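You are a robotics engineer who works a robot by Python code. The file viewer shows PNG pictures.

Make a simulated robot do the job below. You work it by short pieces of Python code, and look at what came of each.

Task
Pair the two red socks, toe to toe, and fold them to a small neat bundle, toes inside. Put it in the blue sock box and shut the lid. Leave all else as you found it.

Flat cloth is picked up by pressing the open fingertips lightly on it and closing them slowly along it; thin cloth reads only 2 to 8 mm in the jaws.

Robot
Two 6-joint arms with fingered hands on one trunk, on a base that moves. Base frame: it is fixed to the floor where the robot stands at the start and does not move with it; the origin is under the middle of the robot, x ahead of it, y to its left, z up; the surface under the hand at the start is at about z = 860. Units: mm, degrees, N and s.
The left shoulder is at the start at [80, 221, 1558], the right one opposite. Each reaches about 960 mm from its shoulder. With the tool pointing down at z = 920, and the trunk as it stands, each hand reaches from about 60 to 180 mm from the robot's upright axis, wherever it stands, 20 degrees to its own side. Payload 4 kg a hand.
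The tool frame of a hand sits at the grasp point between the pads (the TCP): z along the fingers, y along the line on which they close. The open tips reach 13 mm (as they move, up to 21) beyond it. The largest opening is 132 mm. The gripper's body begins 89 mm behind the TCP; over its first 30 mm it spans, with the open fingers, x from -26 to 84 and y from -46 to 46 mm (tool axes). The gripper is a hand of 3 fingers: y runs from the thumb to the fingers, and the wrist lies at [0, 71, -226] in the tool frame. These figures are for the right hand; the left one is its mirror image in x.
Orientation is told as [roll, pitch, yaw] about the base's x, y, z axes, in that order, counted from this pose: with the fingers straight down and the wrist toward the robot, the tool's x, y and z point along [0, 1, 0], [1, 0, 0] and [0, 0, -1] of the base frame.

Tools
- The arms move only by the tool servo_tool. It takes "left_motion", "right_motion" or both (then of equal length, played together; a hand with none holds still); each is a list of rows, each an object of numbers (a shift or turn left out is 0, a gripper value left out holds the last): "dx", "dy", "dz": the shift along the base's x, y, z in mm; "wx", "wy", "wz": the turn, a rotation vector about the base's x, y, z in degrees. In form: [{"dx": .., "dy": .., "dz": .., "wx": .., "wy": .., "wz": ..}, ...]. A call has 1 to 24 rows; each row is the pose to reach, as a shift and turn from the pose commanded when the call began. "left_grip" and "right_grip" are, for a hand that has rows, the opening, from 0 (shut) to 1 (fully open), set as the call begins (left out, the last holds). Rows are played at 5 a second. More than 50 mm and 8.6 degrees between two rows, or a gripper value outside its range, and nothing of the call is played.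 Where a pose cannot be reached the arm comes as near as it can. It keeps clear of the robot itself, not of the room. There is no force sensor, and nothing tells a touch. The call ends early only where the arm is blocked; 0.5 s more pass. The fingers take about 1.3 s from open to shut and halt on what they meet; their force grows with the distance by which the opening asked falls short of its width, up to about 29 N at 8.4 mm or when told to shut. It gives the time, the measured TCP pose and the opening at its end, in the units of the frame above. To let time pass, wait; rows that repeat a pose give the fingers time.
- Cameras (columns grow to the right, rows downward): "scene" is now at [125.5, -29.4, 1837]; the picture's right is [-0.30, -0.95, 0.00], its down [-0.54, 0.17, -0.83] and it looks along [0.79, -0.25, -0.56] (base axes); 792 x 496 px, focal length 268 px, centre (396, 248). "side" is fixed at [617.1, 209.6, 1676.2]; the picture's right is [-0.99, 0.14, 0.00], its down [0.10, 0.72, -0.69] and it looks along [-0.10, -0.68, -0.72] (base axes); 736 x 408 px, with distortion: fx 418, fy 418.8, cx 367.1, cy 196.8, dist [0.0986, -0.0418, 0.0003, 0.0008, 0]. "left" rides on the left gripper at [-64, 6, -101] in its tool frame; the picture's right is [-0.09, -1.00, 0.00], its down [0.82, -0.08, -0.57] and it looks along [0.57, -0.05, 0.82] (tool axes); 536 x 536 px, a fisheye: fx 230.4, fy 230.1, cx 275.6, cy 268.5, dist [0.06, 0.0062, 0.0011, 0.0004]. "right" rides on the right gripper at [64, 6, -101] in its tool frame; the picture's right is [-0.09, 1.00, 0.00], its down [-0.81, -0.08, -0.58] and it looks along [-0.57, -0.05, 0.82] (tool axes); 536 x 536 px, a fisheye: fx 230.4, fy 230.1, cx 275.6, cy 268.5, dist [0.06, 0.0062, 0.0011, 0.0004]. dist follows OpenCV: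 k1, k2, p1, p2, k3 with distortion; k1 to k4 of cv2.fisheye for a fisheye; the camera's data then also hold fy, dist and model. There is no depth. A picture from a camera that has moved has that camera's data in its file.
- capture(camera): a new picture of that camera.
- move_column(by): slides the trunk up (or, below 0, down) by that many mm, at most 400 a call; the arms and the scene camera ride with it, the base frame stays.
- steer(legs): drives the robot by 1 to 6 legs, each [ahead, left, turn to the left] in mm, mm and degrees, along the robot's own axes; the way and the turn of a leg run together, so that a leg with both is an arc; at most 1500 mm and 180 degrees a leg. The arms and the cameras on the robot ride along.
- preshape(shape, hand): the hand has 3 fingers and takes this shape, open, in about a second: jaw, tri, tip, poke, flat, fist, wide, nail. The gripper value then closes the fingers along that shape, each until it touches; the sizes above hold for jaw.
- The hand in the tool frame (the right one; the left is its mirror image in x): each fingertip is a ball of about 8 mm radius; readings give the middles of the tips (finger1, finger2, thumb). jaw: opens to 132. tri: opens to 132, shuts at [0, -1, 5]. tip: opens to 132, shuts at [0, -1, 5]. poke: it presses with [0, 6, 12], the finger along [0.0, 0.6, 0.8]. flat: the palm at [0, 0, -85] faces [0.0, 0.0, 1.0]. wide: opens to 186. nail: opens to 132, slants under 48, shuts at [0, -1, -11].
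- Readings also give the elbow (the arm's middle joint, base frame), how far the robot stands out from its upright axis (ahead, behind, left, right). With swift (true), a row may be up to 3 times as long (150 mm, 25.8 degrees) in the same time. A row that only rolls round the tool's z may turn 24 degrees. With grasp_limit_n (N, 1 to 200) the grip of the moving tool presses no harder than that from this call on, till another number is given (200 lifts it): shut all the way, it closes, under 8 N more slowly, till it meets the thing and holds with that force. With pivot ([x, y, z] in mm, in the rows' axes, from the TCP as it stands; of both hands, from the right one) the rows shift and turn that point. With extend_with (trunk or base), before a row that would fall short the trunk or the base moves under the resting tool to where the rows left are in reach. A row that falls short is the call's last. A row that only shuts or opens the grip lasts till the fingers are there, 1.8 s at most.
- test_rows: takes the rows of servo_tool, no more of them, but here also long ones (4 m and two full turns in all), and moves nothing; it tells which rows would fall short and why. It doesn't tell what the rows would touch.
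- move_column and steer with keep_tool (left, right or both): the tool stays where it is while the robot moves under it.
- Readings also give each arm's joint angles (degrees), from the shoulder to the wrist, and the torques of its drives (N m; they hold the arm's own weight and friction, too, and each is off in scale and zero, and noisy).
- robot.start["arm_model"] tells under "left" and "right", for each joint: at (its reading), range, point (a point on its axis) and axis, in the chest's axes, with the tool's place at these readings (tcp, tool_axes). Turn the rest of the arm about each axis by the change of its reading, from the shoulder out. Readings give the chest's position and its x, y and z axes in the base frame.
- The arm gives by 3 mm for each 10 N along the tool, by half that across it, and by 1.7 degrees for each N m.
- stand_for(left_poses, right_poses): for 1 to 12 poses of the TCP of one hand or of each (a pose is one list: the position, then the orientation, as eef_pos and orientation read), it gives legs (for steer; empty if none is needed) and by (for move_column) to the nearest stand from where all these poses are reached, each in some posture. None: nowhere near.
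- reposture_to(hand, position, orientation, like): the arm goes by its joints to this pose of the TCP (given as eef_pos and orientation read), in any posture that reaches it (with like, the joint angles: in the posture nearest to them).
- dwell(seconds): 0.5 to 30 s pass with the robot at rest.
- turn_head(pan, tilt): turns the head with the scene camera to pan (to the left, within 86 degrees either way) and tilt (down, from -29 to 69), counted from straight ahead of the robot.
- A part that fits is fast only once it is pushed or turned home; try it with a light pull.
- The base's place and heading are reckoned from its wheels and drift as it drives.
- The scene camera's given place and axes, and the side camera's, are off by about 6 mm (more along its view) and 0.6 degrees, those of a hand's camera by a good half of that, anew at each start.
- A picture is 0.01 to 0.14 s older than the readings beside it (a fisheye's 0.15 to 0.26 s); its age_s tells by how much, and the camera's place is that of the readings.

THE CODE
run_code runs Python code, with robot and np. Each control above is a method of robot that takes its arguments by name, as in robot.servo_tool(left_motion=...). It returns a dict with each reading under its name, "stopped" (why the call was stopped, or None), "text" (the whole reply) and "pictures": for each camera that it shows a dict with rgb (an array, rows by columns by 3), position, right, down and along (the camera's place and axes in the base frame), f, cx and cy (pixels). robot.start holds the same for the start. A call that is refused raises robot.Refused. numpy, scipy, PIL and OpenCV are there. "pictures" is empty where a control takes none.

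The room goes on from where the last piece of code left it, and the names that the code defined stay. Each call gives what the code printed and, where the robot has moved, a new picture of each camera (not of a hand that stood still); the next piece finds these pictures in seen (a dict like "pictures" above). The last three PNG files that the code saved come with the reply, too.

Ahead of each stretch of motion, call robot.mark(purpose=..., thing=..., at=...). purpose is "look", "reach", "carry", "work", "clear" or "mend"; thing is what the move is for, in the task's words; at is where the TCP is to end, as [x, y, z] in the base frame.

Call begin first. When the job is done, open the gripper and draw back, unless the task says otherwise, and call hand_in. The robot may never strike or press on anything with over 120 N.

Request:
begin()

```text
The code runs in /workdir/runs/start0.
time: 0.0
left_eef_pos: [560.5, -68.0, 985.9]
left_orientation: [0.1, 0.1, 0.0]
left_gripper_width: 131.9
left_shape: jaw
left_fingertips: [[-11.7, 73.9, 5.0], [11.9, 73.4, 4.5], [-0.7, -76.0, 4.0]]
left_joint angles: [-27.8, 44.7, 0.0, 33.9, 19.0, -113.8, 30.0]
left_joint torques: [-0.18, 25.22, -0.6, 6.31, 0.24, -0.5, -0.11]
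left_elbow: [336.3, 84.4, 1322.4]
right_eef_pos: [600.2, -221.3, 942.7]
right_orientation: [0.1, 0.1, 0.1]
right_gripper_width: 132.1
right_shape: jaw
right_fingertips: [[12.1, 73.5, 4.7], [-12.1, 74.7, 5.2], [0.1, -75.3, 3.8]]
right_joint angles: [0.0, 38.8, 0.0, 37.2, 0.0, -115.9, 0.0]
right_joint torques: [0.53, 17.63, -1.4, 6.81, 0.11, -0.64, 0.1]
right_elbow: [345.2, -221.3, 1291.4]
trunk travel left (down, up): [-811.0, 29.0]
robot x, y, heading: [-2.0, 2.0, -0.1]
stands out: [726.0, 290.0, 316.0, 294.0]
chest position: [5.6, -1.7, 1558.1]
chest axes: [[1.0, 0.0, -0.0035], [0.0, 1.0, 0.0008], [0.0035, -0.0008, 1.0]]
head pan, tilt: [-17.4, 34.1]
at 0 s; pictures: scene, right, left, side
```

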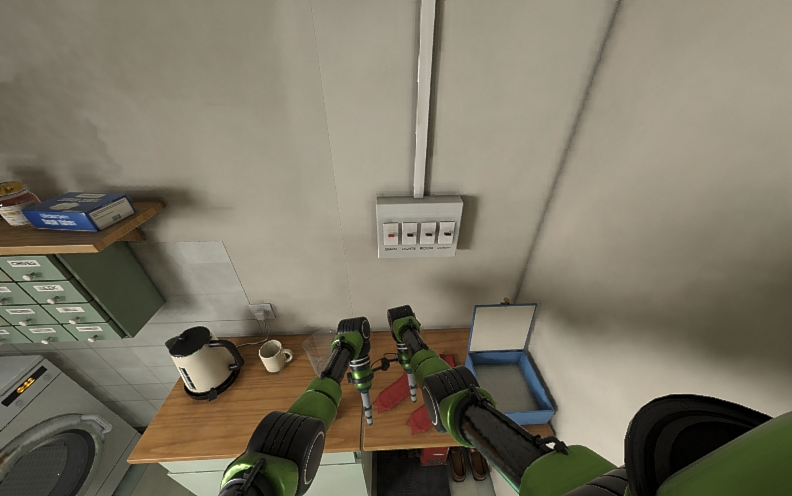

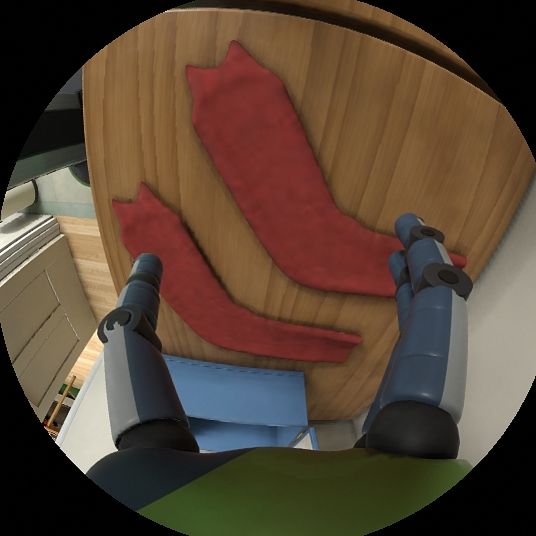

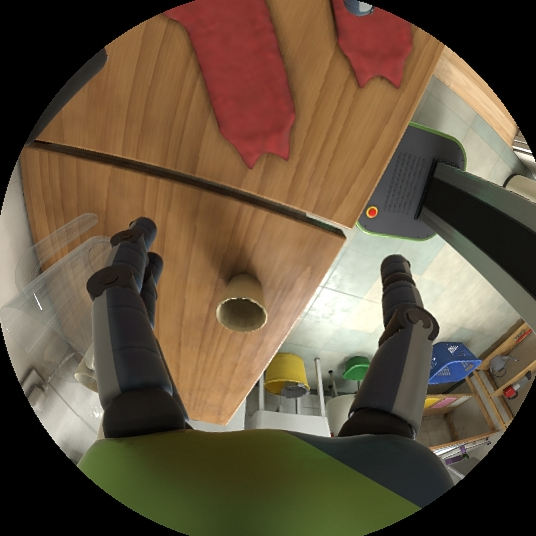

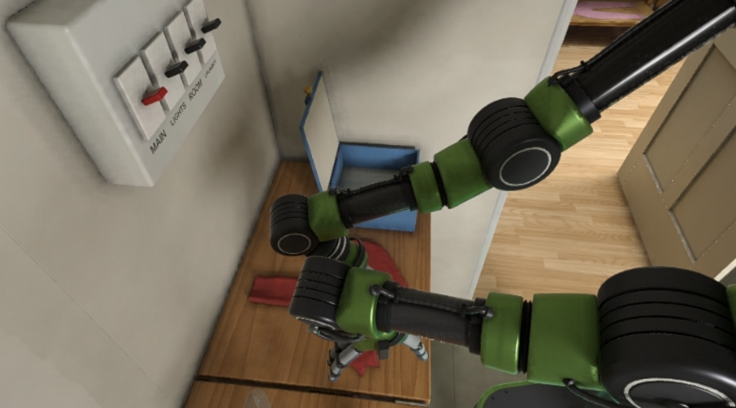

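```python
import cv2, json
from PIL import Image
s=robot.start
print(s.keys())
for k,p in s['pictures'].items():
    print(k,{a:(b if a!='rgb' else b.shape) for a,b in p.items()})
print(s['arm_model'])
def up(img,box,sc,name):
    x0,y0,x1,y1=box
    im=cv2.resize(img[y0:y1,x0:x1],None,fx=sc,fy=sc,interpolation=cv2.INTER_CUBIC)
    Image.fromarray(im).save(name)
up(s['pictures']['scene']['rgb'],(280,280,600,496),4,'a.png')
up(s['pictures']['right']['rgb'],(0,0,536,536),2,'b.png')
up(s['pictures']['side']['rgb'],(180,50,500,408),3,'c.png')
```

```text
dict_keys(['stopped', 'text', 'time', 'left_eef_pos', 'left_orientation', 'left_gripper_width', 'left_shape', 'left_fingertips', 'left_joint angles', 'left_joint torques', 'left_elbow', 'right_eef_pos', 'right_orientation', 'right_gripper_width', 'right_shape', 'right_fingertips', 'right_joint angles', 'right_joint torques', 'right_elbow', 'trunk travel left (down, up)', 'robot x, y, heading', 'stands out', 'chest position', 'chest axes', 'head pan, tilt', 'pictures', 'arm_model'])
scene {'position': array([ 125.5,  -29.4, 1837. ]), 'right': array([-2.988e-01, -9.543e-01,  3.000e-04]), 'down': array([-0.5381,  0.1683, -0.8259]), 'along': array([ 0.7881, -0.247 , -0.5638]), 'f': 268.4, 'cx': 396.0, 'cy': 248.0, 'age_s': 0.128, 'rgb': (496, 792, 3)}
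right {'position': array([ 607.7, -159.4, 1042.4]), 'right': array([ 0.9957, -0.093 , -0.0031]), 'down': array([-0.0744, -0.8156,  0.5738]), 'along': array([-0.056, -0.571, -0.819]), 'f': 230.4, 'cx': 275.6, 'cy': 268.5, 'fy': 230.1, 'dist': array([0.06  , 0.0062, 0.0011, 0.0004]), 'model': 'fisheye', 'age_s': 0.225, 'rgb': (536, 536, 3)}
left {'position': array([ 567.6, -133.6, 1086.6]), 'right': array([-0.9956, -0.0937,  0.0025]), 'down': array([-0.0752,  0.814 ,  0.576 ]), 'along': array([-0.0561,  0.5733, -0.8174]), 'f': 230.4, 'cx': 275.6, 'cy': 268.5, 'fy': 230.1, 'dist': array([0.06  , 0.0062, 0.0011, 0.0004]), 'model': 'fisheye', 'age_s': 0.228, 'rgb': (536, 536, 3)}
side {'position': array([ 617.1,  209.6, 1676.2]), 'right': array([-0.9897,  0.1434,  0.    ]), 'down': array([ 0.1036,  0.7151, -0.6913]), 'along': array([-0.0991, -0.6841, -0.7226]), 'f': 418.0, 'cx': 367.1, 'cy': 196.8, 'fy': 418.8, 'dist': array([ 0.0986, -0.0418,  0.0003,  0.0008,  0.    ]), 'model': 'radial', 'age_s': 0.129, 'rgb': (408, 736, 3)}
{'left': {'at': [-27.8, 44.74, 0.0, 33.85, 19.05, -113.84, 29.96], 'range': [[-107.0, 107.0], [-66.0, 124.0], [0.0, 0.0], [2.0, 147.0], [-164.0, 164.0], [-115.0, 115.0], [-172.0, 172.0]], 'point': [[74.2, 222.2, 103.8], [74.5, 222.1, 0.2], [144.9, 185.1, -79.4], [332.7, 86.3, -238.4], [421.2, 39.7, -296.9], [623.0, -66.7, -342.1], [578.3, -66.7, -396.0]], 'axis': [[-0.0035, 0.0008, 1.0], [-0.4663, -0.8846, -0.0009], [0.0, 0.0, 0.0], [-0.4663, -0.8846, -0.0009], [-0.8678, 0.4573, 0.1943], [-0.3848, -0.866, 0.3193], [0.6382, 0.0002, 0.7698]], 'slides': [False, False, False, False, False, False, False], 'tcp': [553.6, -66.8, -568.1], 'tool_axes': [[0.0005, 1.0, -0.0007], [1.0, -0.0005, 0.0059], [0.0059, -0.0007, -1.0]]}, 'right': {'at': [0.0, 38.81, 0.0,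 37.19, 0.01, -115.88, -0.01], 'range': [[-107.0, 107.0], [-66.0, 124.0], [0.0, 0.0], [2.0, 147.0], [-164.0, 164.0], [-115.0, 115.0], [-172.0, 172.0]], 'point': [[74.2, -219.4, 104.2], [74.5, -219.5, 0.6], [145.3, -219.6, -86.8], [340.1, -219.8, -266.9], [437.3, -219.8, -329.8], [663.2, -219.9, -385.3], [618.5, -219.9, -439.2]], 'axis': [[0.0035, -0.0008, -1.0], [-0.0001, -1.0, 0.0008], [0.0, 0.0, 0.0], [-0.0001, -1.0, 0.0008], [0.9711, -0.0003, -0.2385], [-0.0001, -1.0, 0.0007], [-0.6385, -0.0005, -0.7697]], 'slides': [False, False, False, False, False, False, False], 'tcp': [593.7, -220.0, -611.3], 'tool_axes': [[0.0, 1.0, -0.0007], [1.0, 0.0, 0.0056], [0.0056, -0.0007, -1.0]]}}
at 0 s; pictures: a.png, b.png, c.png
```

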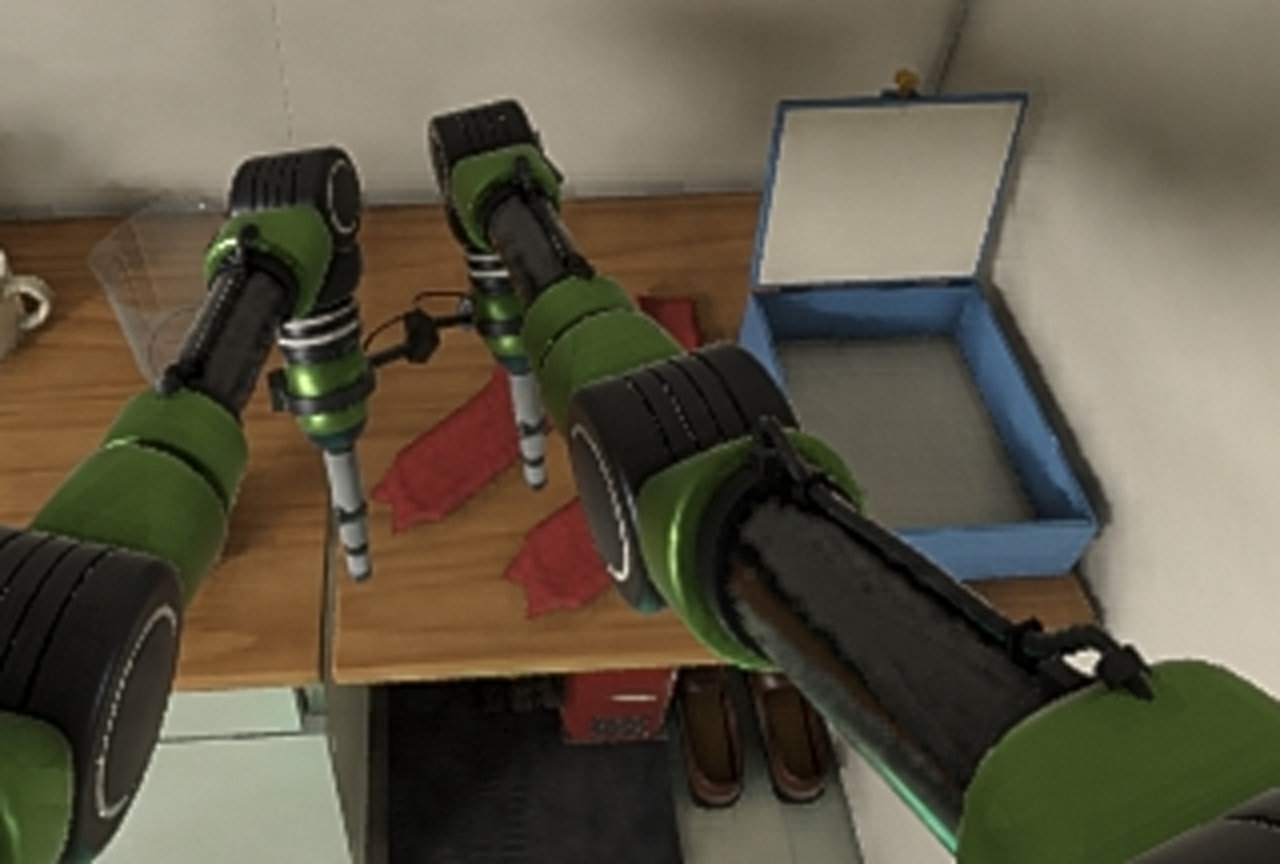

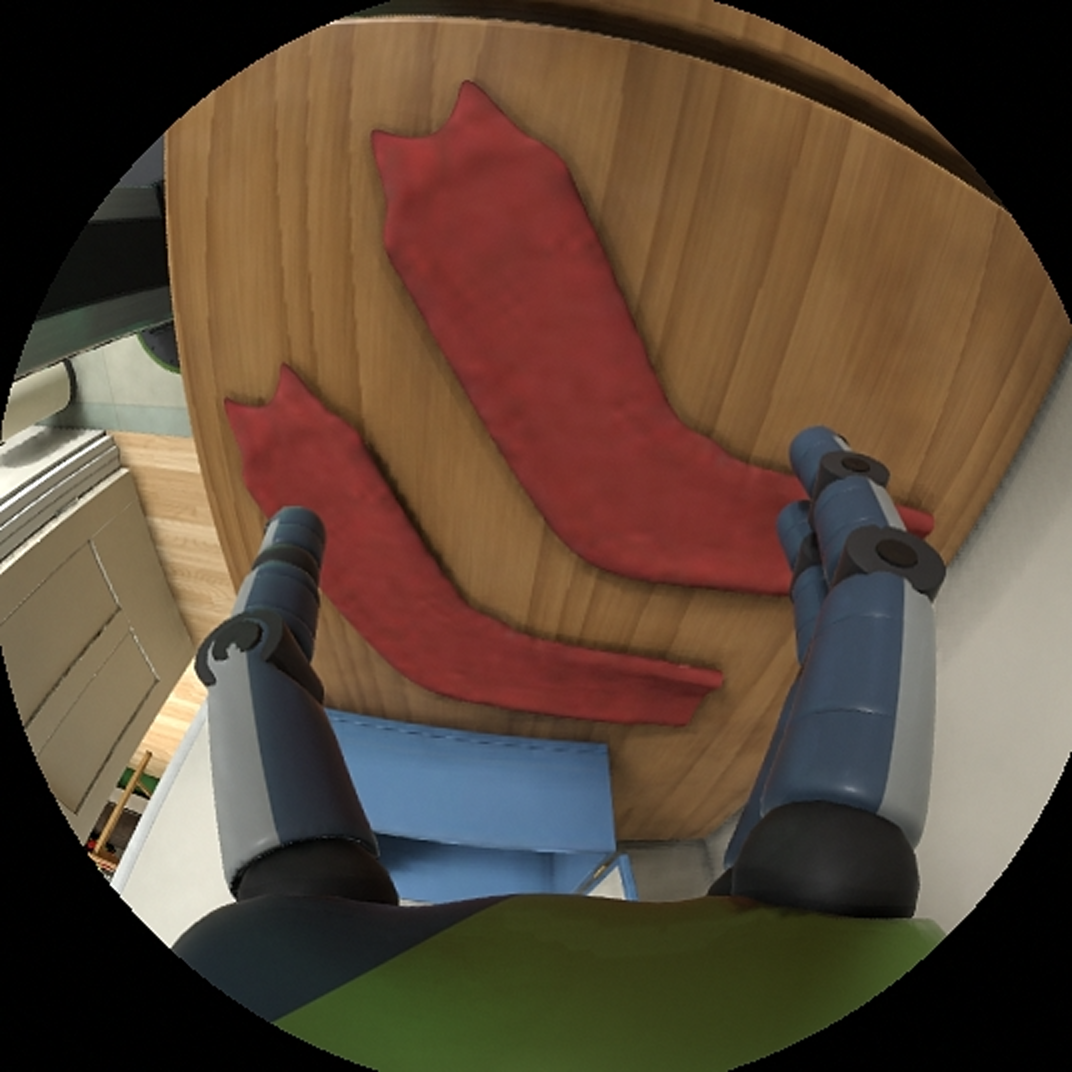

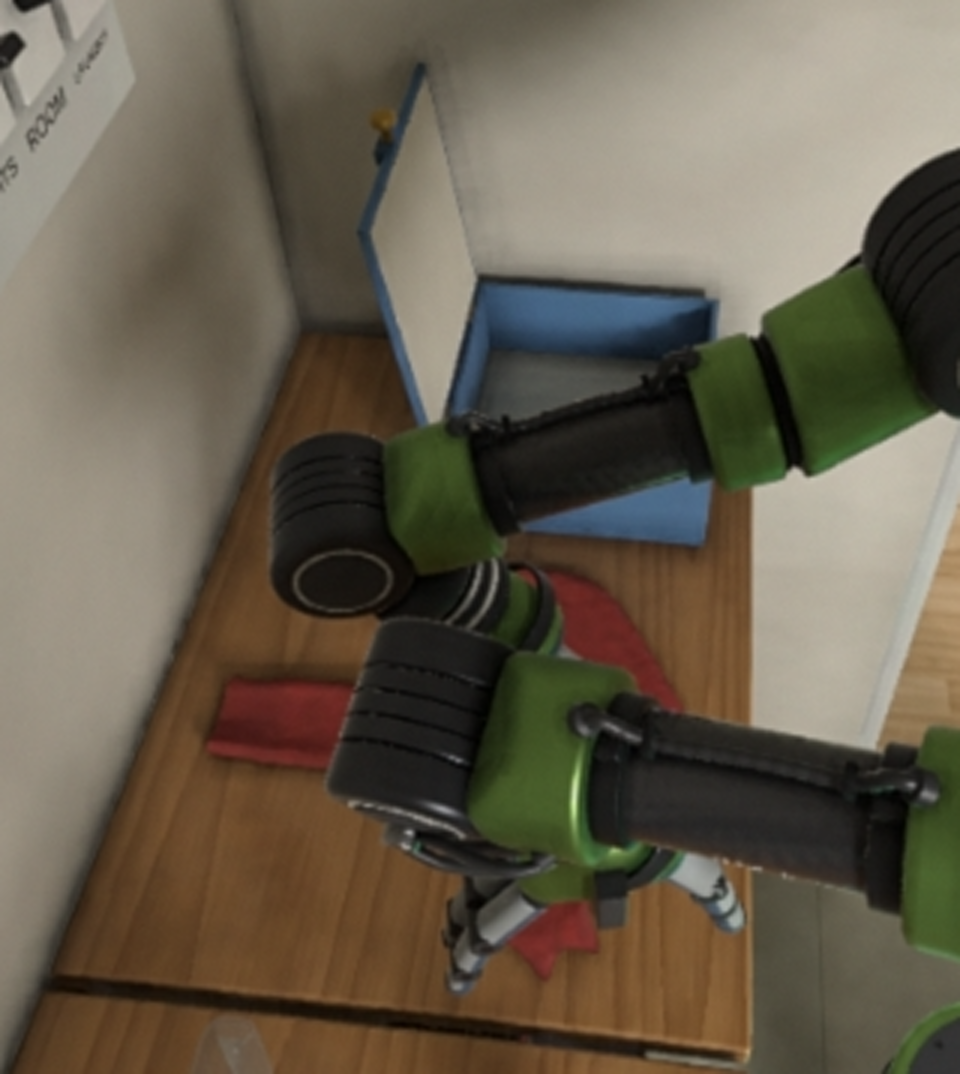

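```python
def proj(p,P):
    P=np.asarray(P,float); sh=P.shape[:-1]; P=P.reshape(-1,3)
    d=P-p['position']
    x=d@p['right']; y=d@p['down']; z=d@p['along']
    m=p.get('model'); fx=p['f']; fy=p.get('fy',fx)
    if m=='fisheye':
        r=np.hypot(x,y)+1e-9; th=np.arctan2(r,z); k=p['dist']
        td=th*(1+k[0]*th**2+k[1]*th**4+k[2]*th**6+k[3]*th**8)
        u=fx*td*x/r+p['cx']; v=fy*td*y/r+p['cy']
    else:
        z=np.where(z<1,np.nan,z)
        a=x/z;b=y/z
        if m=='radial':
            k1,k2,p1,p2,k3=p['dist']; r2=a*a+b*b
            g=1+k1*r2+k2*r2**2+k3*r2**3
            a,b=a*g+2*p1*a*b+p2*(r2+2*a*a), b*g+p1*(r2+2*b*b)+2*p2*a*b
        u=fx*a+p['cx']; v=fy*b+p['cy']
    return np.stack([u,v],-1).reshape(*sh,2)
def ray(p,u,v):
    m=p.get('model'); fx=p['f']; fy=p.get('fy',fx)
    a=(u-p['cx'])/fx; b=(v-p['cy'])/fy
    if m=='fisheye':
        td=np.hypot(a,b)+1e-12; th=td; k=p['dist']
        for _ in range(30): th=td/(1+k[0]*th**2+k[1]*th**4+k[2]*th**6+k[3]*th**8)
        d=np.array([np.sin(th)*a/td,np.sin(th)*b/td,np.cos(th)])
    elif m=='radial':
        q=cv2.undistortPoints(np.array([[[u,v]]],float),np.array([[fx,0,p['cx']],[0,fy,p['cy']],[0,0,1]]),np.array(p['dist']))[0,0]
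        d=np.array([q[0],q[1],1])
    else: d=np.array([a,b,1])
    D=d[0]*p['right']+d[1]*p['down']+d[2]*p['along']
    return D/np.linalg.norm(D)
def onz(p,u,v,z=860):
    D=ray(p,u,v); t=(z-p['position'][2])/D[2]
    return p['position']+t*D
def tri(*obs):
    A=np.zeros((3,3));b=np.zeros(3)
    for p,u,v in obs:
        D=ray(p,u,v);M=np.eye(3)-np.outer(D,D);A+=M;b+=M@p['position']
    X=np.linalg.solve(A,b)
    return X,[round(float(np.linalg.norm(np.cross(X-p['position'],ray(p,u,v)))),1) for p,u,v in obs]
def ortho(p,z=860,xr=(420,920),yr=(-700,0),sc=1.6,grid=50,name=None):
    # picture up = +x, picture right = -y
    xs=xr[1]-np.arange(int((xr[1]-xr[0])*sc))/sc
    ys=yr[1]-np.arange(int((yr[1]-yr[0])*sc))/sc
    X,Y=np.meshgrid(xs,ys,indexing='ij')
    uv=proj(p,np.stack([X,Y,np.full_like(X,z)],-1)).astype(np.float32)
    im=cv2.remap(p['rgb'],uv[...,0],uv[...,1],cv2.INTER_CUBIC)
    raw=im.copy()
    if grid:
        ov=im.copy()
        for x in range(int(np.ceil(xr[0]/grid)*grid),int(xr[1])+1,grid):
            r=int((xr[1]-x)*sc); cv2.line(ov,(0,r),(im.shape[1],r),(255,255,255),1); 
        for y in range(int(np.ceil(yr[0]/grid)*grid),int(yr[1])+1,grid):
            c=int((yr[1]-y)*sc); cv2.line(ov,(c,0),(c,im.shape[0]),(255,255,255),1); 
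        im=cv2.addWeighted(im,0.7,ov,0.3,0)
        for x in range(int(np.ceil(xr[0]/grid)*grid),int(xr[1])+1,grid):
            cv2.putText(im,str(x),(2,int((xr[1]-x)*sc)-2),0,0.45,(255,255,0),1)
        for y in range(int(np.ceil(yr[0]/grid)*grid),int(yr[1])+1,grid):
            cv2.putText(im,str(y),(int((yr[1]-y)*sc)+2,12),0,0.45,(255,255,0),1)
    if name: Image.fromarray(im).save(name)
    return im,raw
P0=s['pictures']
ortho(P0['right'],name='a.png');ortho(P0['scene'],name='b.png');ortho(P0['side'],name='c.png')
R,L,S,C=P0['right'],P0['left'],P0['side'],P0['scene']
print(tri((R,234,41),(L,250,168)), tri((R,186,65),(L,287,160)))
print(tri((R,143,182),(L,361,87)), tri((R,112,199),(L,398,87)))
print(tri((R,234,41),(L,250,168),(S,180+545/3,50+980/3),(C,280+372/4,280+497/4)))
```

```text
(array([586.04953927, -92.24628479, 859.64839741]), [2.6, 2.6]) (array([ 552.14185582, -104.5722629 ,  867.58544803]), [2.9, 2.9])
(array([ 495.64010087, -181.98583455,  865.75247706]), [3.5, 3.5]) (array([ 464.51495863, -188.938059  ,  873.44283625]), [3.0, 3.0])
(array([585.88649392, -94.21547248, 871.46480778]), [4.2, 2.0, 2.6, 3.3])
at 0 s; pictures: a.png, b.png, c.png
```

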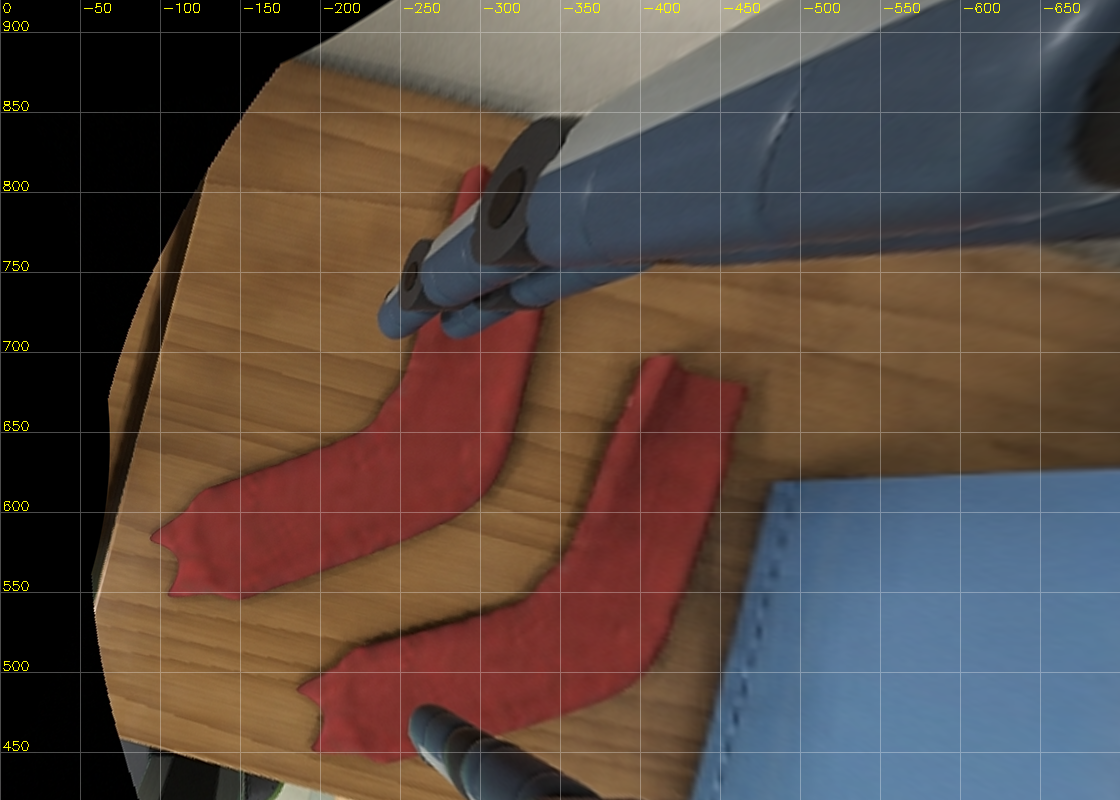

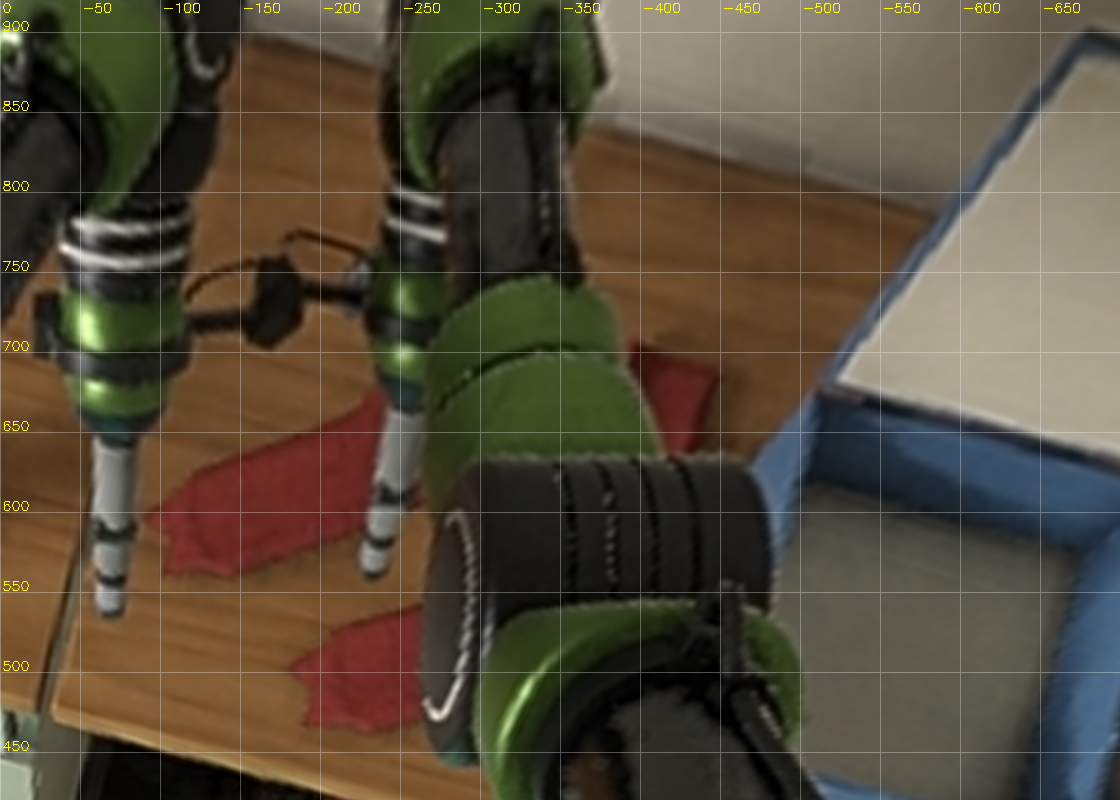

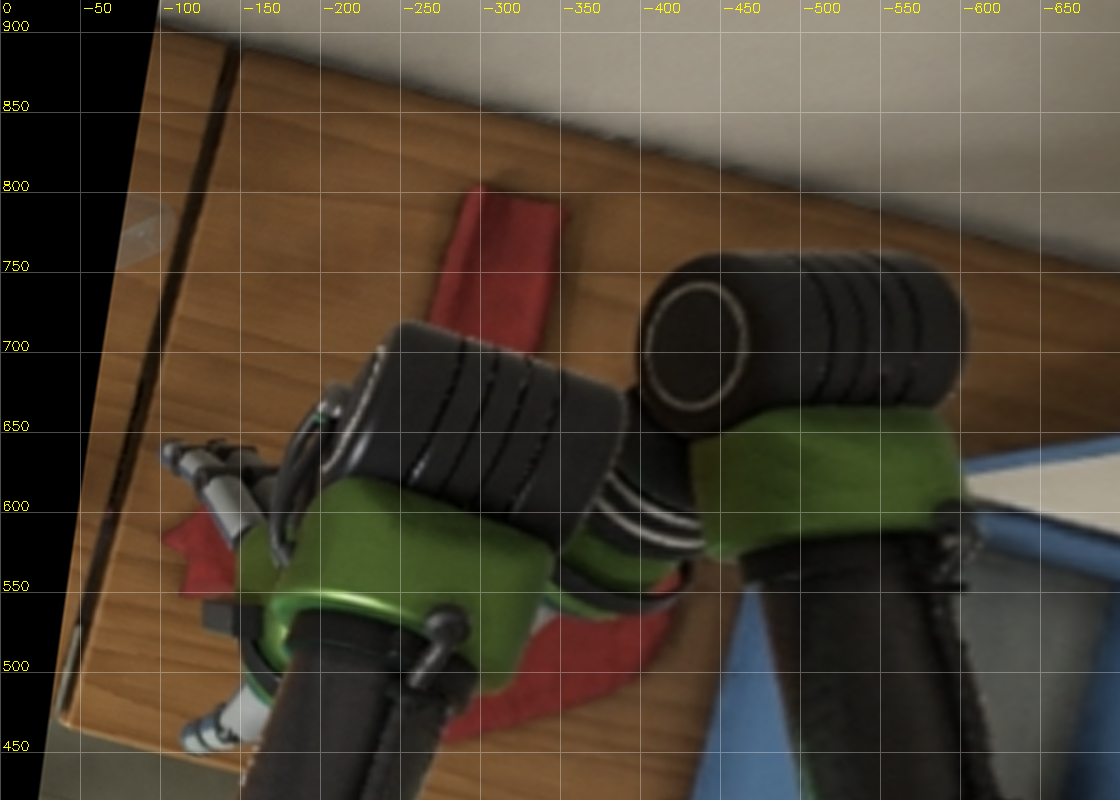

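```python
from scipy.spatial.transform import Rotation as Rot
from scipy.optimize import least_squares
np.set_printoptions(precision=1,suppress=True,linewidth=160)
sc_=lambda u,v:(C,280+u/4-0.375,280+v/4-0.375)
sd_=lambda u,v:(S,180+u/3-0.33,50+v/3-0.33)
rt_=lambda u,v:(R,u/2-.25,v/2-.25)
print('rim BR',tri(sc_(980,283),sd_(482,280)))
print('rim FR',tri(sc_(1098,525),sd_(718,303)))
print('lid TR',tri(sc_(1027,94),sd_(422,65)))
print('lid TL',tri(sc_(780,101),sd_(361,233)))
print('knob',tri(sc_(905,80),sd_(383,122)))
print('rim BL',tri(sc_(752,292),rt_(614,850)))
print('table FL',tri(sc_(333,684),sd_(750,1058),(L,351,227)))
print('bottom FL',onz(*sd_(703,546)),'bottom BL',onz(*rt_(608,745)),'bottom FR',onz(*sc_(1072,574)))
print('wall corner',onz(*sd_(303,333)),'wall left',onz(*sd_(50,975)),'table FR',onz(*sc_(1100,620)), onz(*sd_(750,520)))
AM=s['arm_model']
B0=np.array([[0,1,0],[1,0,0],[0,0,-1]],float).T
def Rori(o): return Rot.from_euler('xyz',o,degrees=True).as_matrix()@B0
def ori(Rm): return Rot.from_matrix(Rm@B0.T).as_euler('xyz',degrees=True)
def fk(h,q,st):
    m=AM[h]; Rm=np.eye(3); t=np.zeros(3); pts=[]
    for i in range(7):
        p=np.array(m['point'][i]); pts.append(Rm@p+t)
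        a=np.array(m['axis'][i])
        if np.linalg.norm(a)<.5: continue
        Ri=Rot.from_rotvec(a/np.linalg.norm(a)*np.radians(q[i]-m['at'][i])).as_matrix()
        t=Rm@(p-Ri@p)+t; Rm=Rm@Ri
    Cx=np.array(st['chest axes']).T; c=np.array(st['chest position'])
    return Cx@(Rm@np.array(m['tcp'])+t)+c, Cx@Rm@np.array(m['tool_axes']).T, np.array([Cx@p+c for p in pts])
def ik(h,pos,Rm,q0,st,dz=0):
    idx=[0,1,3,4,5,6]; rg=np.array(AM[h]['range'])[idx]
    def f(x):
        q=np.zeros(7);q[idx]=x
        p,Rr,_=fk(h,q,st)
        return np.r_[p+[0,0,dz]-pos,Rot.from_matrix(Rr@Rm.T).as_rotvec()*200]
    x0=np.clip(np.array(q0)[idx],rg[:,0]+.01,rg[:,1]-.01)
    r=least_squares(f,x0,bounds=(rg[:,0],rg[:,1]))
    q=np.zeros(7);q[idx]=r.x
    return q,np.linalg.norm(r.fun),fk(h,q,st)[2]+[0,0,dz]
for h in('left','right'): print(fk(h,s[h+'_joint angles'],s)[0],s[h+'_eef_pos'])
up(L['rgb'],(0,0,536,536),2,'a.png')
up(R['rgb'],(80,20,380,380),3,'b.png')
ortho(L,xr=(420,920),yr=(-400,300),name='c.png')
```

```text
rim BR (array([ 561.5, -663.9,  968.7]), [1.8, 1.8])
rim FR (array([ 360.2, -610.1,  963.8]), [0.8, 0.8])
lid TR (array([ 597.3, -673.1, 1174.7]), [0.9, 0.9])
lid TL (array([ 651.5, -469.6, 1174.9]), [0.3, 0.3])
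knob (array([ 630. , -572.4, 1190.4]), [1.3, 1.3])
rim BL (array([ 620.4, -464. ,  951.8]), [3.0, 3.0])
table FL (array([470.1, -35.4, 858. ]), [4.3, 4.6, 3.5])
bottom FL [ 406.5 -427.3  860. ] bottom BL [ 620.3 -485.9  860. ] bottom FR [ 363.2 -628.7  860. ]
wall corner [ 735.  -744.2  860. ] wall left [ 890.3 -151.1  860. ] table FR [ 329.3 -625.2  860. ] [ 360.9 -449.2  860. ]
[557.3 -67.8 987.8] [560.5, -68.0, 985.9]
[ 597.  -221.3  944.5] [600.2, -221.3, 942.7]
at 0 s; pictures: a.png, b.png, c.png
```

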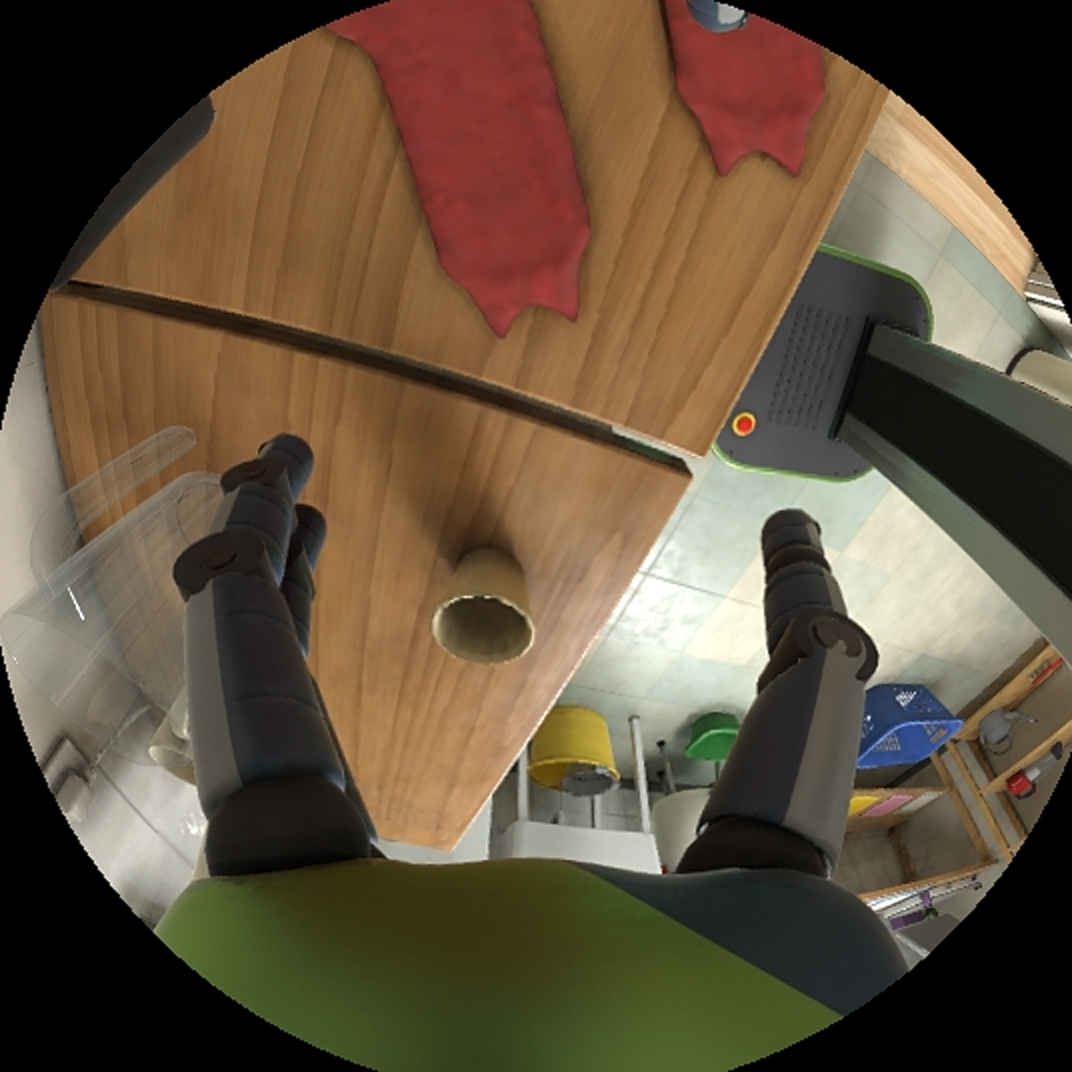

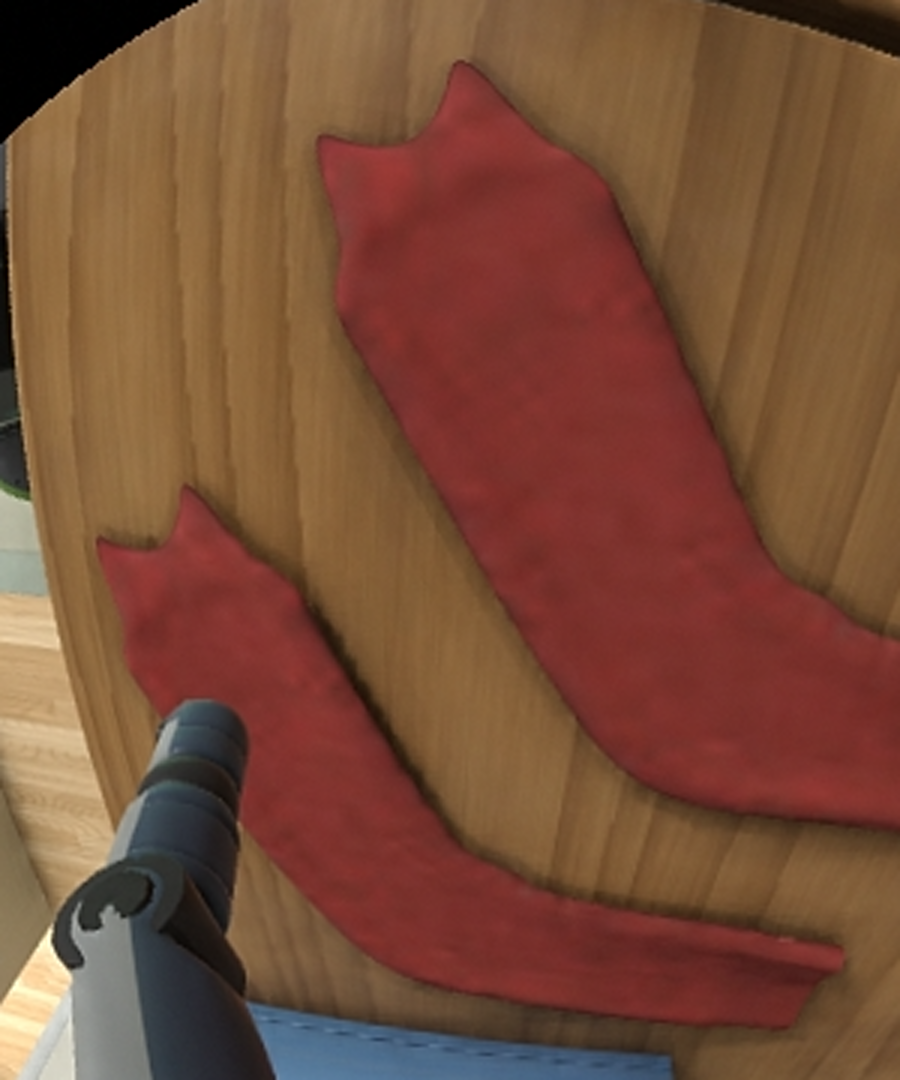

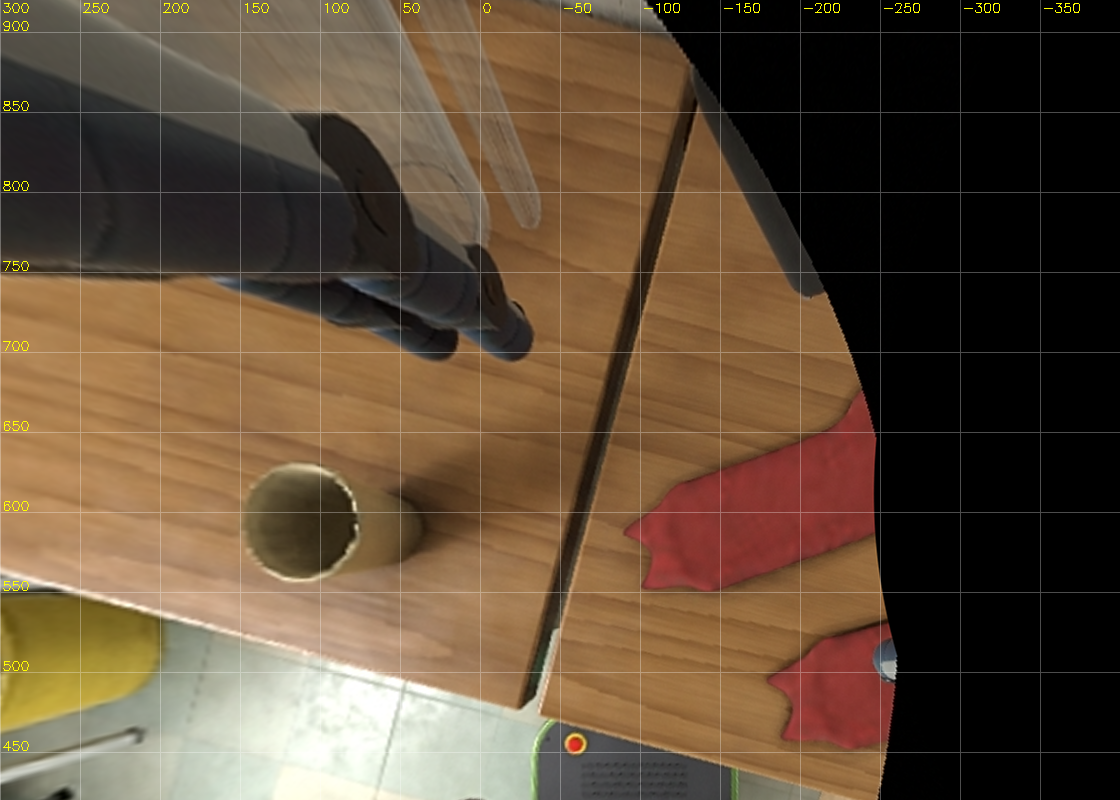

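```python
TH=np.radians(-14.5); U=np.array([np.cos(TH),np.sin(TH),0]); V=np.array([-np.sin(TH),np.cos(TH),0])
def uv_(p): p=np.asarray(p); return np.array([p@U,p@V,p[2]])
for dz in (0,-80,-150):
  print('dz',dz)
  for h,pos,o in [('left',(483,-228,878),(0,0,18)),('left',(588,-128,878),(0,0,18)),('left',(540,-180,980),(0,0,18)),('left',(483,-228,878),(0,0,108)),('left',(588,-128,878),(0,0,108)),
                ('right',(655,-420,878),(0,0,72)),('right',(760,-315,878),(0,0,72)),('right',(710,-370,980),(0,0,72)),('right',(780,-320,878),(0,0,162)),('right',(490,-545,920),(0,0,75)),('right',(490,-545,920),(0,0,-15))]:
    q0=list(s[h+'_joint angles']); best=None
    for y in np.linspace(0,o[2],5):
        q0,e,pts=ik(h,np.array(pos,float),Rori((o[0],o[1],y)),q0,s,dz)
    print(h,pos,o,q0,round(e,1),'elbow',uv_(pts[3]),'wrist',uv_(pts[5]))
```

```text
dz 0
left (483, -228, 878) (0, 0, 18) [-42.7  47.4   0.   12.1  34.6 -75.3  46.6] 42.0 elbow [ 288.2   91.1 1332.1] wrist [ 530.8  -39.1 1125.7]
left (588, -128, 878) (0, 0, 18) [-30.1  48.1   0.   12.1  28.6 -78.7  37.4] 56.6 elbow [ 315.8  151.8 1336.3] wrist [ 583.7   77.1 1133.6]
left (540, -180, 980) (0, 0, 18) [-35.8  55.4   0.   12.1  31.2 -91.   47.6] 11.7 elbow [ 330.3  113.7 1376.8] wrist [ 611.4    4.3 1211.2]
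left (483, -228, 878) (0, 0, 108) [-44.9  49.4   0.    2.   48.1 -23.8 112.9] 10.8 elbow [ 289.3   77.2 1342.8] wrist [ 499.4  -45.9 1099.7]
left (588, -128, 878) (0, 0, 108) [-30.1  45.2   0.   12.1  48.2 -35.1 103.1] 1.2 elbow [ 304.4  155.  1320.8] wrist [ 561.8   83.2 1104. ]
right (655, -420, 878) (0, 0, 72) [ 12.9  46.6   0.   12.1 -43.8 -64.3 -62.9] 29.4 elbow [ 431.3 -185.8 1328.1] wrist [ 703.7 -178.2 1117.9]
right (760, -315, 878) (0, 0, 72) [  3.2  48.8   0.   12.1 -41.2 -62.4 -54.3] 83.7 elbow [ 434.3 -133.9 1339.9] wrist [ 709.4  -78.9 1140.7]
right (710, -370, 980) (0, 0, 72) [  7.3  55.5   0.   12.1 -40.1 -76.3 -66.2] 16.7 elbow [ 461.  -152.7 1377.3] wrist [ 760.5 -114.9 1212.2]
right (780, -320, 878) (0, 0, 162) [   7.1   46.8    0.    12.1  -27.4  -13.7 -145. ] 52.0 elbow [ 430.1 -155.8 1329.5] wrist [ 701.3 -120.9 1120.6]
right (490, -545, 920) (0, 0, 75) [ 30.8  19.7   0.   64.5 -39.7 -75.4 -98.5] 0.0 elbow [ 288.6 -239.7 1218. ] wrist [ 611.5 -334.2 1145.6]
right (490, -545, 920) (0, 0, -15) [  35.6   44.4    0.    22.   -13.5 -104.2  -19.4] 0.0 elbow [ 403.2 -298.3 1317. ] wrist [ 681.6 -405.6 1145.6]
dz -80
left (483, -228, 878) (0, 0, 18) [-42.3  53.4   0.   12.1  33.9 -86.2  51.6] 10.9 elbow [ 308.7   82.5 1285.2] wrist [ 570.1  -55.4 1108.9]
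left (588, -128, 878) (0, 0, 18) [-29.7  54.1   0.   12.1  28.3 -89.6  41.4] 26.2 elbow [ 336.9  147.8 1289.1] wrist [ 624.1   69.4 1116.5]
left (540, -180, 980) (0, 0, 18) [ -35.7   49.5    0.    37.1   33.3 -109.6   58.6] 0.0 elbow [ 311.3  121.6 1263.6] wrist [ 627.5   -1.1 1205.6]
left (483, -228, 878) (0, 0, 108) [-44.4  56.4   0.    2.   33.7 -35.9 129. ] 47.2 elbow [ 311.3   67.1 1302.6] wrist [ 546.7  -68.6 1091.3]
left (588, -128, 878) (0, 0, 108) [-29.6  56.7   0.    2.   43.1 -42.2 109.3] 32.4 elbow [ 345.2  146.7 1304.2] wrist [ 608.5   75.8 1094.3]
right (655, -420, 878) (0, 0, 72) [ 12.4  57.6   0.    2.  -42.7 -70.7 -65.7] 1.0 elbow [ 469.6 -181.9 1309.1] wrist [ 745.1 -171.8 1103.2]
right (760, -315, 878) (0, 0, 72) [  2.7  54.7   0.   12.1 -39.3 -71.9 -59.9] 51.9 elbow [ 454.1 -127.  1292.7] wrist [ 747.3  -65.7 1123.3]
right (710, -370, 980) (0, 0, 72) [  7.1  66.6   0.    2.  -39.7 -81.4 -68.4] 4.7 elbow [ 489.2 -147.8 1364.1] wrist [ 791.3 -108.5 1204. ]
right (780, -320, 878) (0, 0, 162) [   7.    53.2    0.    12.1  -16.9  -24.3 -156.1] 14.3 elbow [ 453.1 -152.  1283.8] wrist [ 745.4 -113.4 1106.4]
right (490, -545, 920) (0, 0, 75) [  30.8   18.4    0.    79.7  -38.3  -86.3 -107.4] 0.0 elbow [ 281.4 -237.6 1134.5] wrist [ 611.5 -334.2 1145.6]
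right (490, -545, 920) (0, 0, -15) [  35.6   50.1    0.    22.2  -14.4 -115.   -22. ] 28.3 elbow [ 424.  -306.5 1266.7] wrist [ 717.1 -419.7 1126.5]
dz -150
left (483, -228, 878) (0, 0, 18) [ -42.2   46.7    0.    37.    35.  -103.5   62.5] 0.0 elbow [ 287.1   94.4 1178.8] wrist [ 584.4  -61.8 1103.6]
left (588, -128, 878) (0, 0, 18) [-29.6  59.4   0.   12.1  28.7 -98.7  45. ] 4.7 elbow [ 352.7  144.3 1250.1] wrist [ 654.3   62.9 1105.8]
left (540, -180, 980) (0, 0, 18) [ -35.7   71.8    0.     2.    31.9 -103.9   53.2] 24.8 elbow [ 365.7  100.7 1327.3] wrist [ 662.2  -14.1 1195.6]
left (483, -228, 878) (0, 0, 108) [-44.3  62.7   0.    2.   27.5 -46.7 136.8] 71.6 elbow [ 326.5   59.1 1269.9] wrist [ 580.6  -86.7 1089.3]
left (588, -128, 878) (0, 0, 108) [-29.4  62.8   0.    2.   36.9 -51.8 117.8] 56.6 elbow [ 361.5  143.5 1270.7] wrist [ 645.1   68.2 1090.8]
right (655, -420, 878) (0, 0, 72) [ 12.2  63.1   0.    2.  -41.1 -79.4 -71.3] 23.8 elbow [ 484.4 -180.1 1272.6] wrist [ 778.5 -168.2 1094.3]
right (760, -315, 878) (0, 0, 72) [  2.4  60.1   0.   12.1 -38.4 -80.2 -64.6] 29.9 elbow [ 469.3 -122.  1254.2] wrist [ 776.4  -56.2 1113.5]
right (710, -370, 980) (0, 0, 72) [  7.   72.2   0.    2.  -39.2 -88.8 -73.2] 20.1 elbow [ 498.5 -146.3 1329.5] wrist [ 814.5 -104.9 1199.7]
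right (780, -320, 878) (0, 0, 162) [   6.9   63.9    0.     2.   -15.1  -29.  -158.1] 8.9 elbow [ 483.3 -147.4 1277.2] wrist [ 777.3 -108.2 1102.7]
right (490, -545, 920) (0, 0, 75) [ 29.8  63.9   0.    2.  -41.8 -83.1 -94.1] 103.3 elbow [ 473.8 -287.3 1277.2] wrist [ 760.  -365.6 1102.8]
right (490, -545, 920) (0, 0, -15) [  35.6   65.1    0.     2.   -14.  -115.   -21.1] 48.0 elbow [ 465.2 -322.3 1284.7] wrist [ 745.4 -430.3 1116.6]
at 0 s; pictures: none, as the robot has not moved
```

```python
try:
    r=robot.stand_for(left_poses=[[483,-228,878,0,0,18],[588,-128,878,0,0,18],[540,-180,980,0,0,18]],right_poses=[[655,-420,878,0,0,72],[760,-315,878,0,0,72],[710,-370,980,0,0,72],[490,-545,920,0,0,75]])
    print(r['text'])
except Exception as e: print(e)
def onplane(p,u,v,n,c):
    D=ray(p,u,v); t=(c-p['position']@n)/(D@n); return p['position']+t*D
for px in [(470,285),(575,0)]: print('wall end',uv_(onplane(S,*px,V,-536)))
for px in [(520,408),(484,400),(540,385)]: print('base side',[onz(S,*px,z) for z in (150,250,350)])
for px in [(410,124),(466,160),(432,240),(358,225),(372,212)]: print('base L',[onz(L,*px,z) for z in (150,250,350)])
for px in [(375,452),(376,496),(422,465),(452,480),(486,480),(355,452),(360,490)]: print('floor',px,uv_(onz(C,*px,0)))
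ortho(L,z=250,xr=(-400,700),yr=(-500,500),sc=0.8,grid=100,name='a.png')
up(S['rgb'],(400,200,736,408),3,'b.png')
```

```text
legs: None
by: None
wall end [ 254.7 -536.   303.1]
wall end [ 238.  -536.  1333.4]
base side [array([  42.6, -198.6,  150. ]), array([  80.3, -171.8,  250. ]), array([ 117.9, -145.1,  350. ])]
base side [array([ 152.3, -237. ,  150. ]), array([ 182.7, -207.7,  250. ]), array([ 213.2, -178.5,  350. ])]
base side [array([ -55. , -259.5,  150. ]), array([ -11. , -228.8,  250. ]), array([  33.1, -198. ,  350. ])]
base L [array([  32.6, -233.9,  150. ]), array([  89.7, -223.2,  250. ]), array([ 146.8, -212.5,  350. ])]
base L [array([-312.1, -166.4,  150. ]), array([-218.2, -162.9,  250. ]), array([-124.2, -159.4,  350. ])]
base L [array([-291.1,  267.3,  150. ]), array([-199.4,  224.5,  250. ]), array([-107.8,  181.7,  350. ])]
base L [array([150.9, 246. , 150. ]), array([195.4, 205.5, 250. ]), array([239.9, 164.9, 350. ])]
base L [array([101.3, 174. , 150. ]), array([151.1, 141.2, 250. ]), array([200.9, 108.3, 350. ])]
floor (375, 452) [746.8  92.    0. ]
floor (376, 496) [555.7  84.2   0. ]
floor (422, 465) [ 672.9 -169.7    0. ]
floor (452, 480) [ 599.9 -321.7    0. ]
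floor (486, 480) [ 590.7 -503.6    0. ]
floor (355, 452) [752.5 206.8   0. ]
floor (360, 490) [583.6 168.    0. ]
at 0 s; pictures: scene, side, a.png, b.png
```

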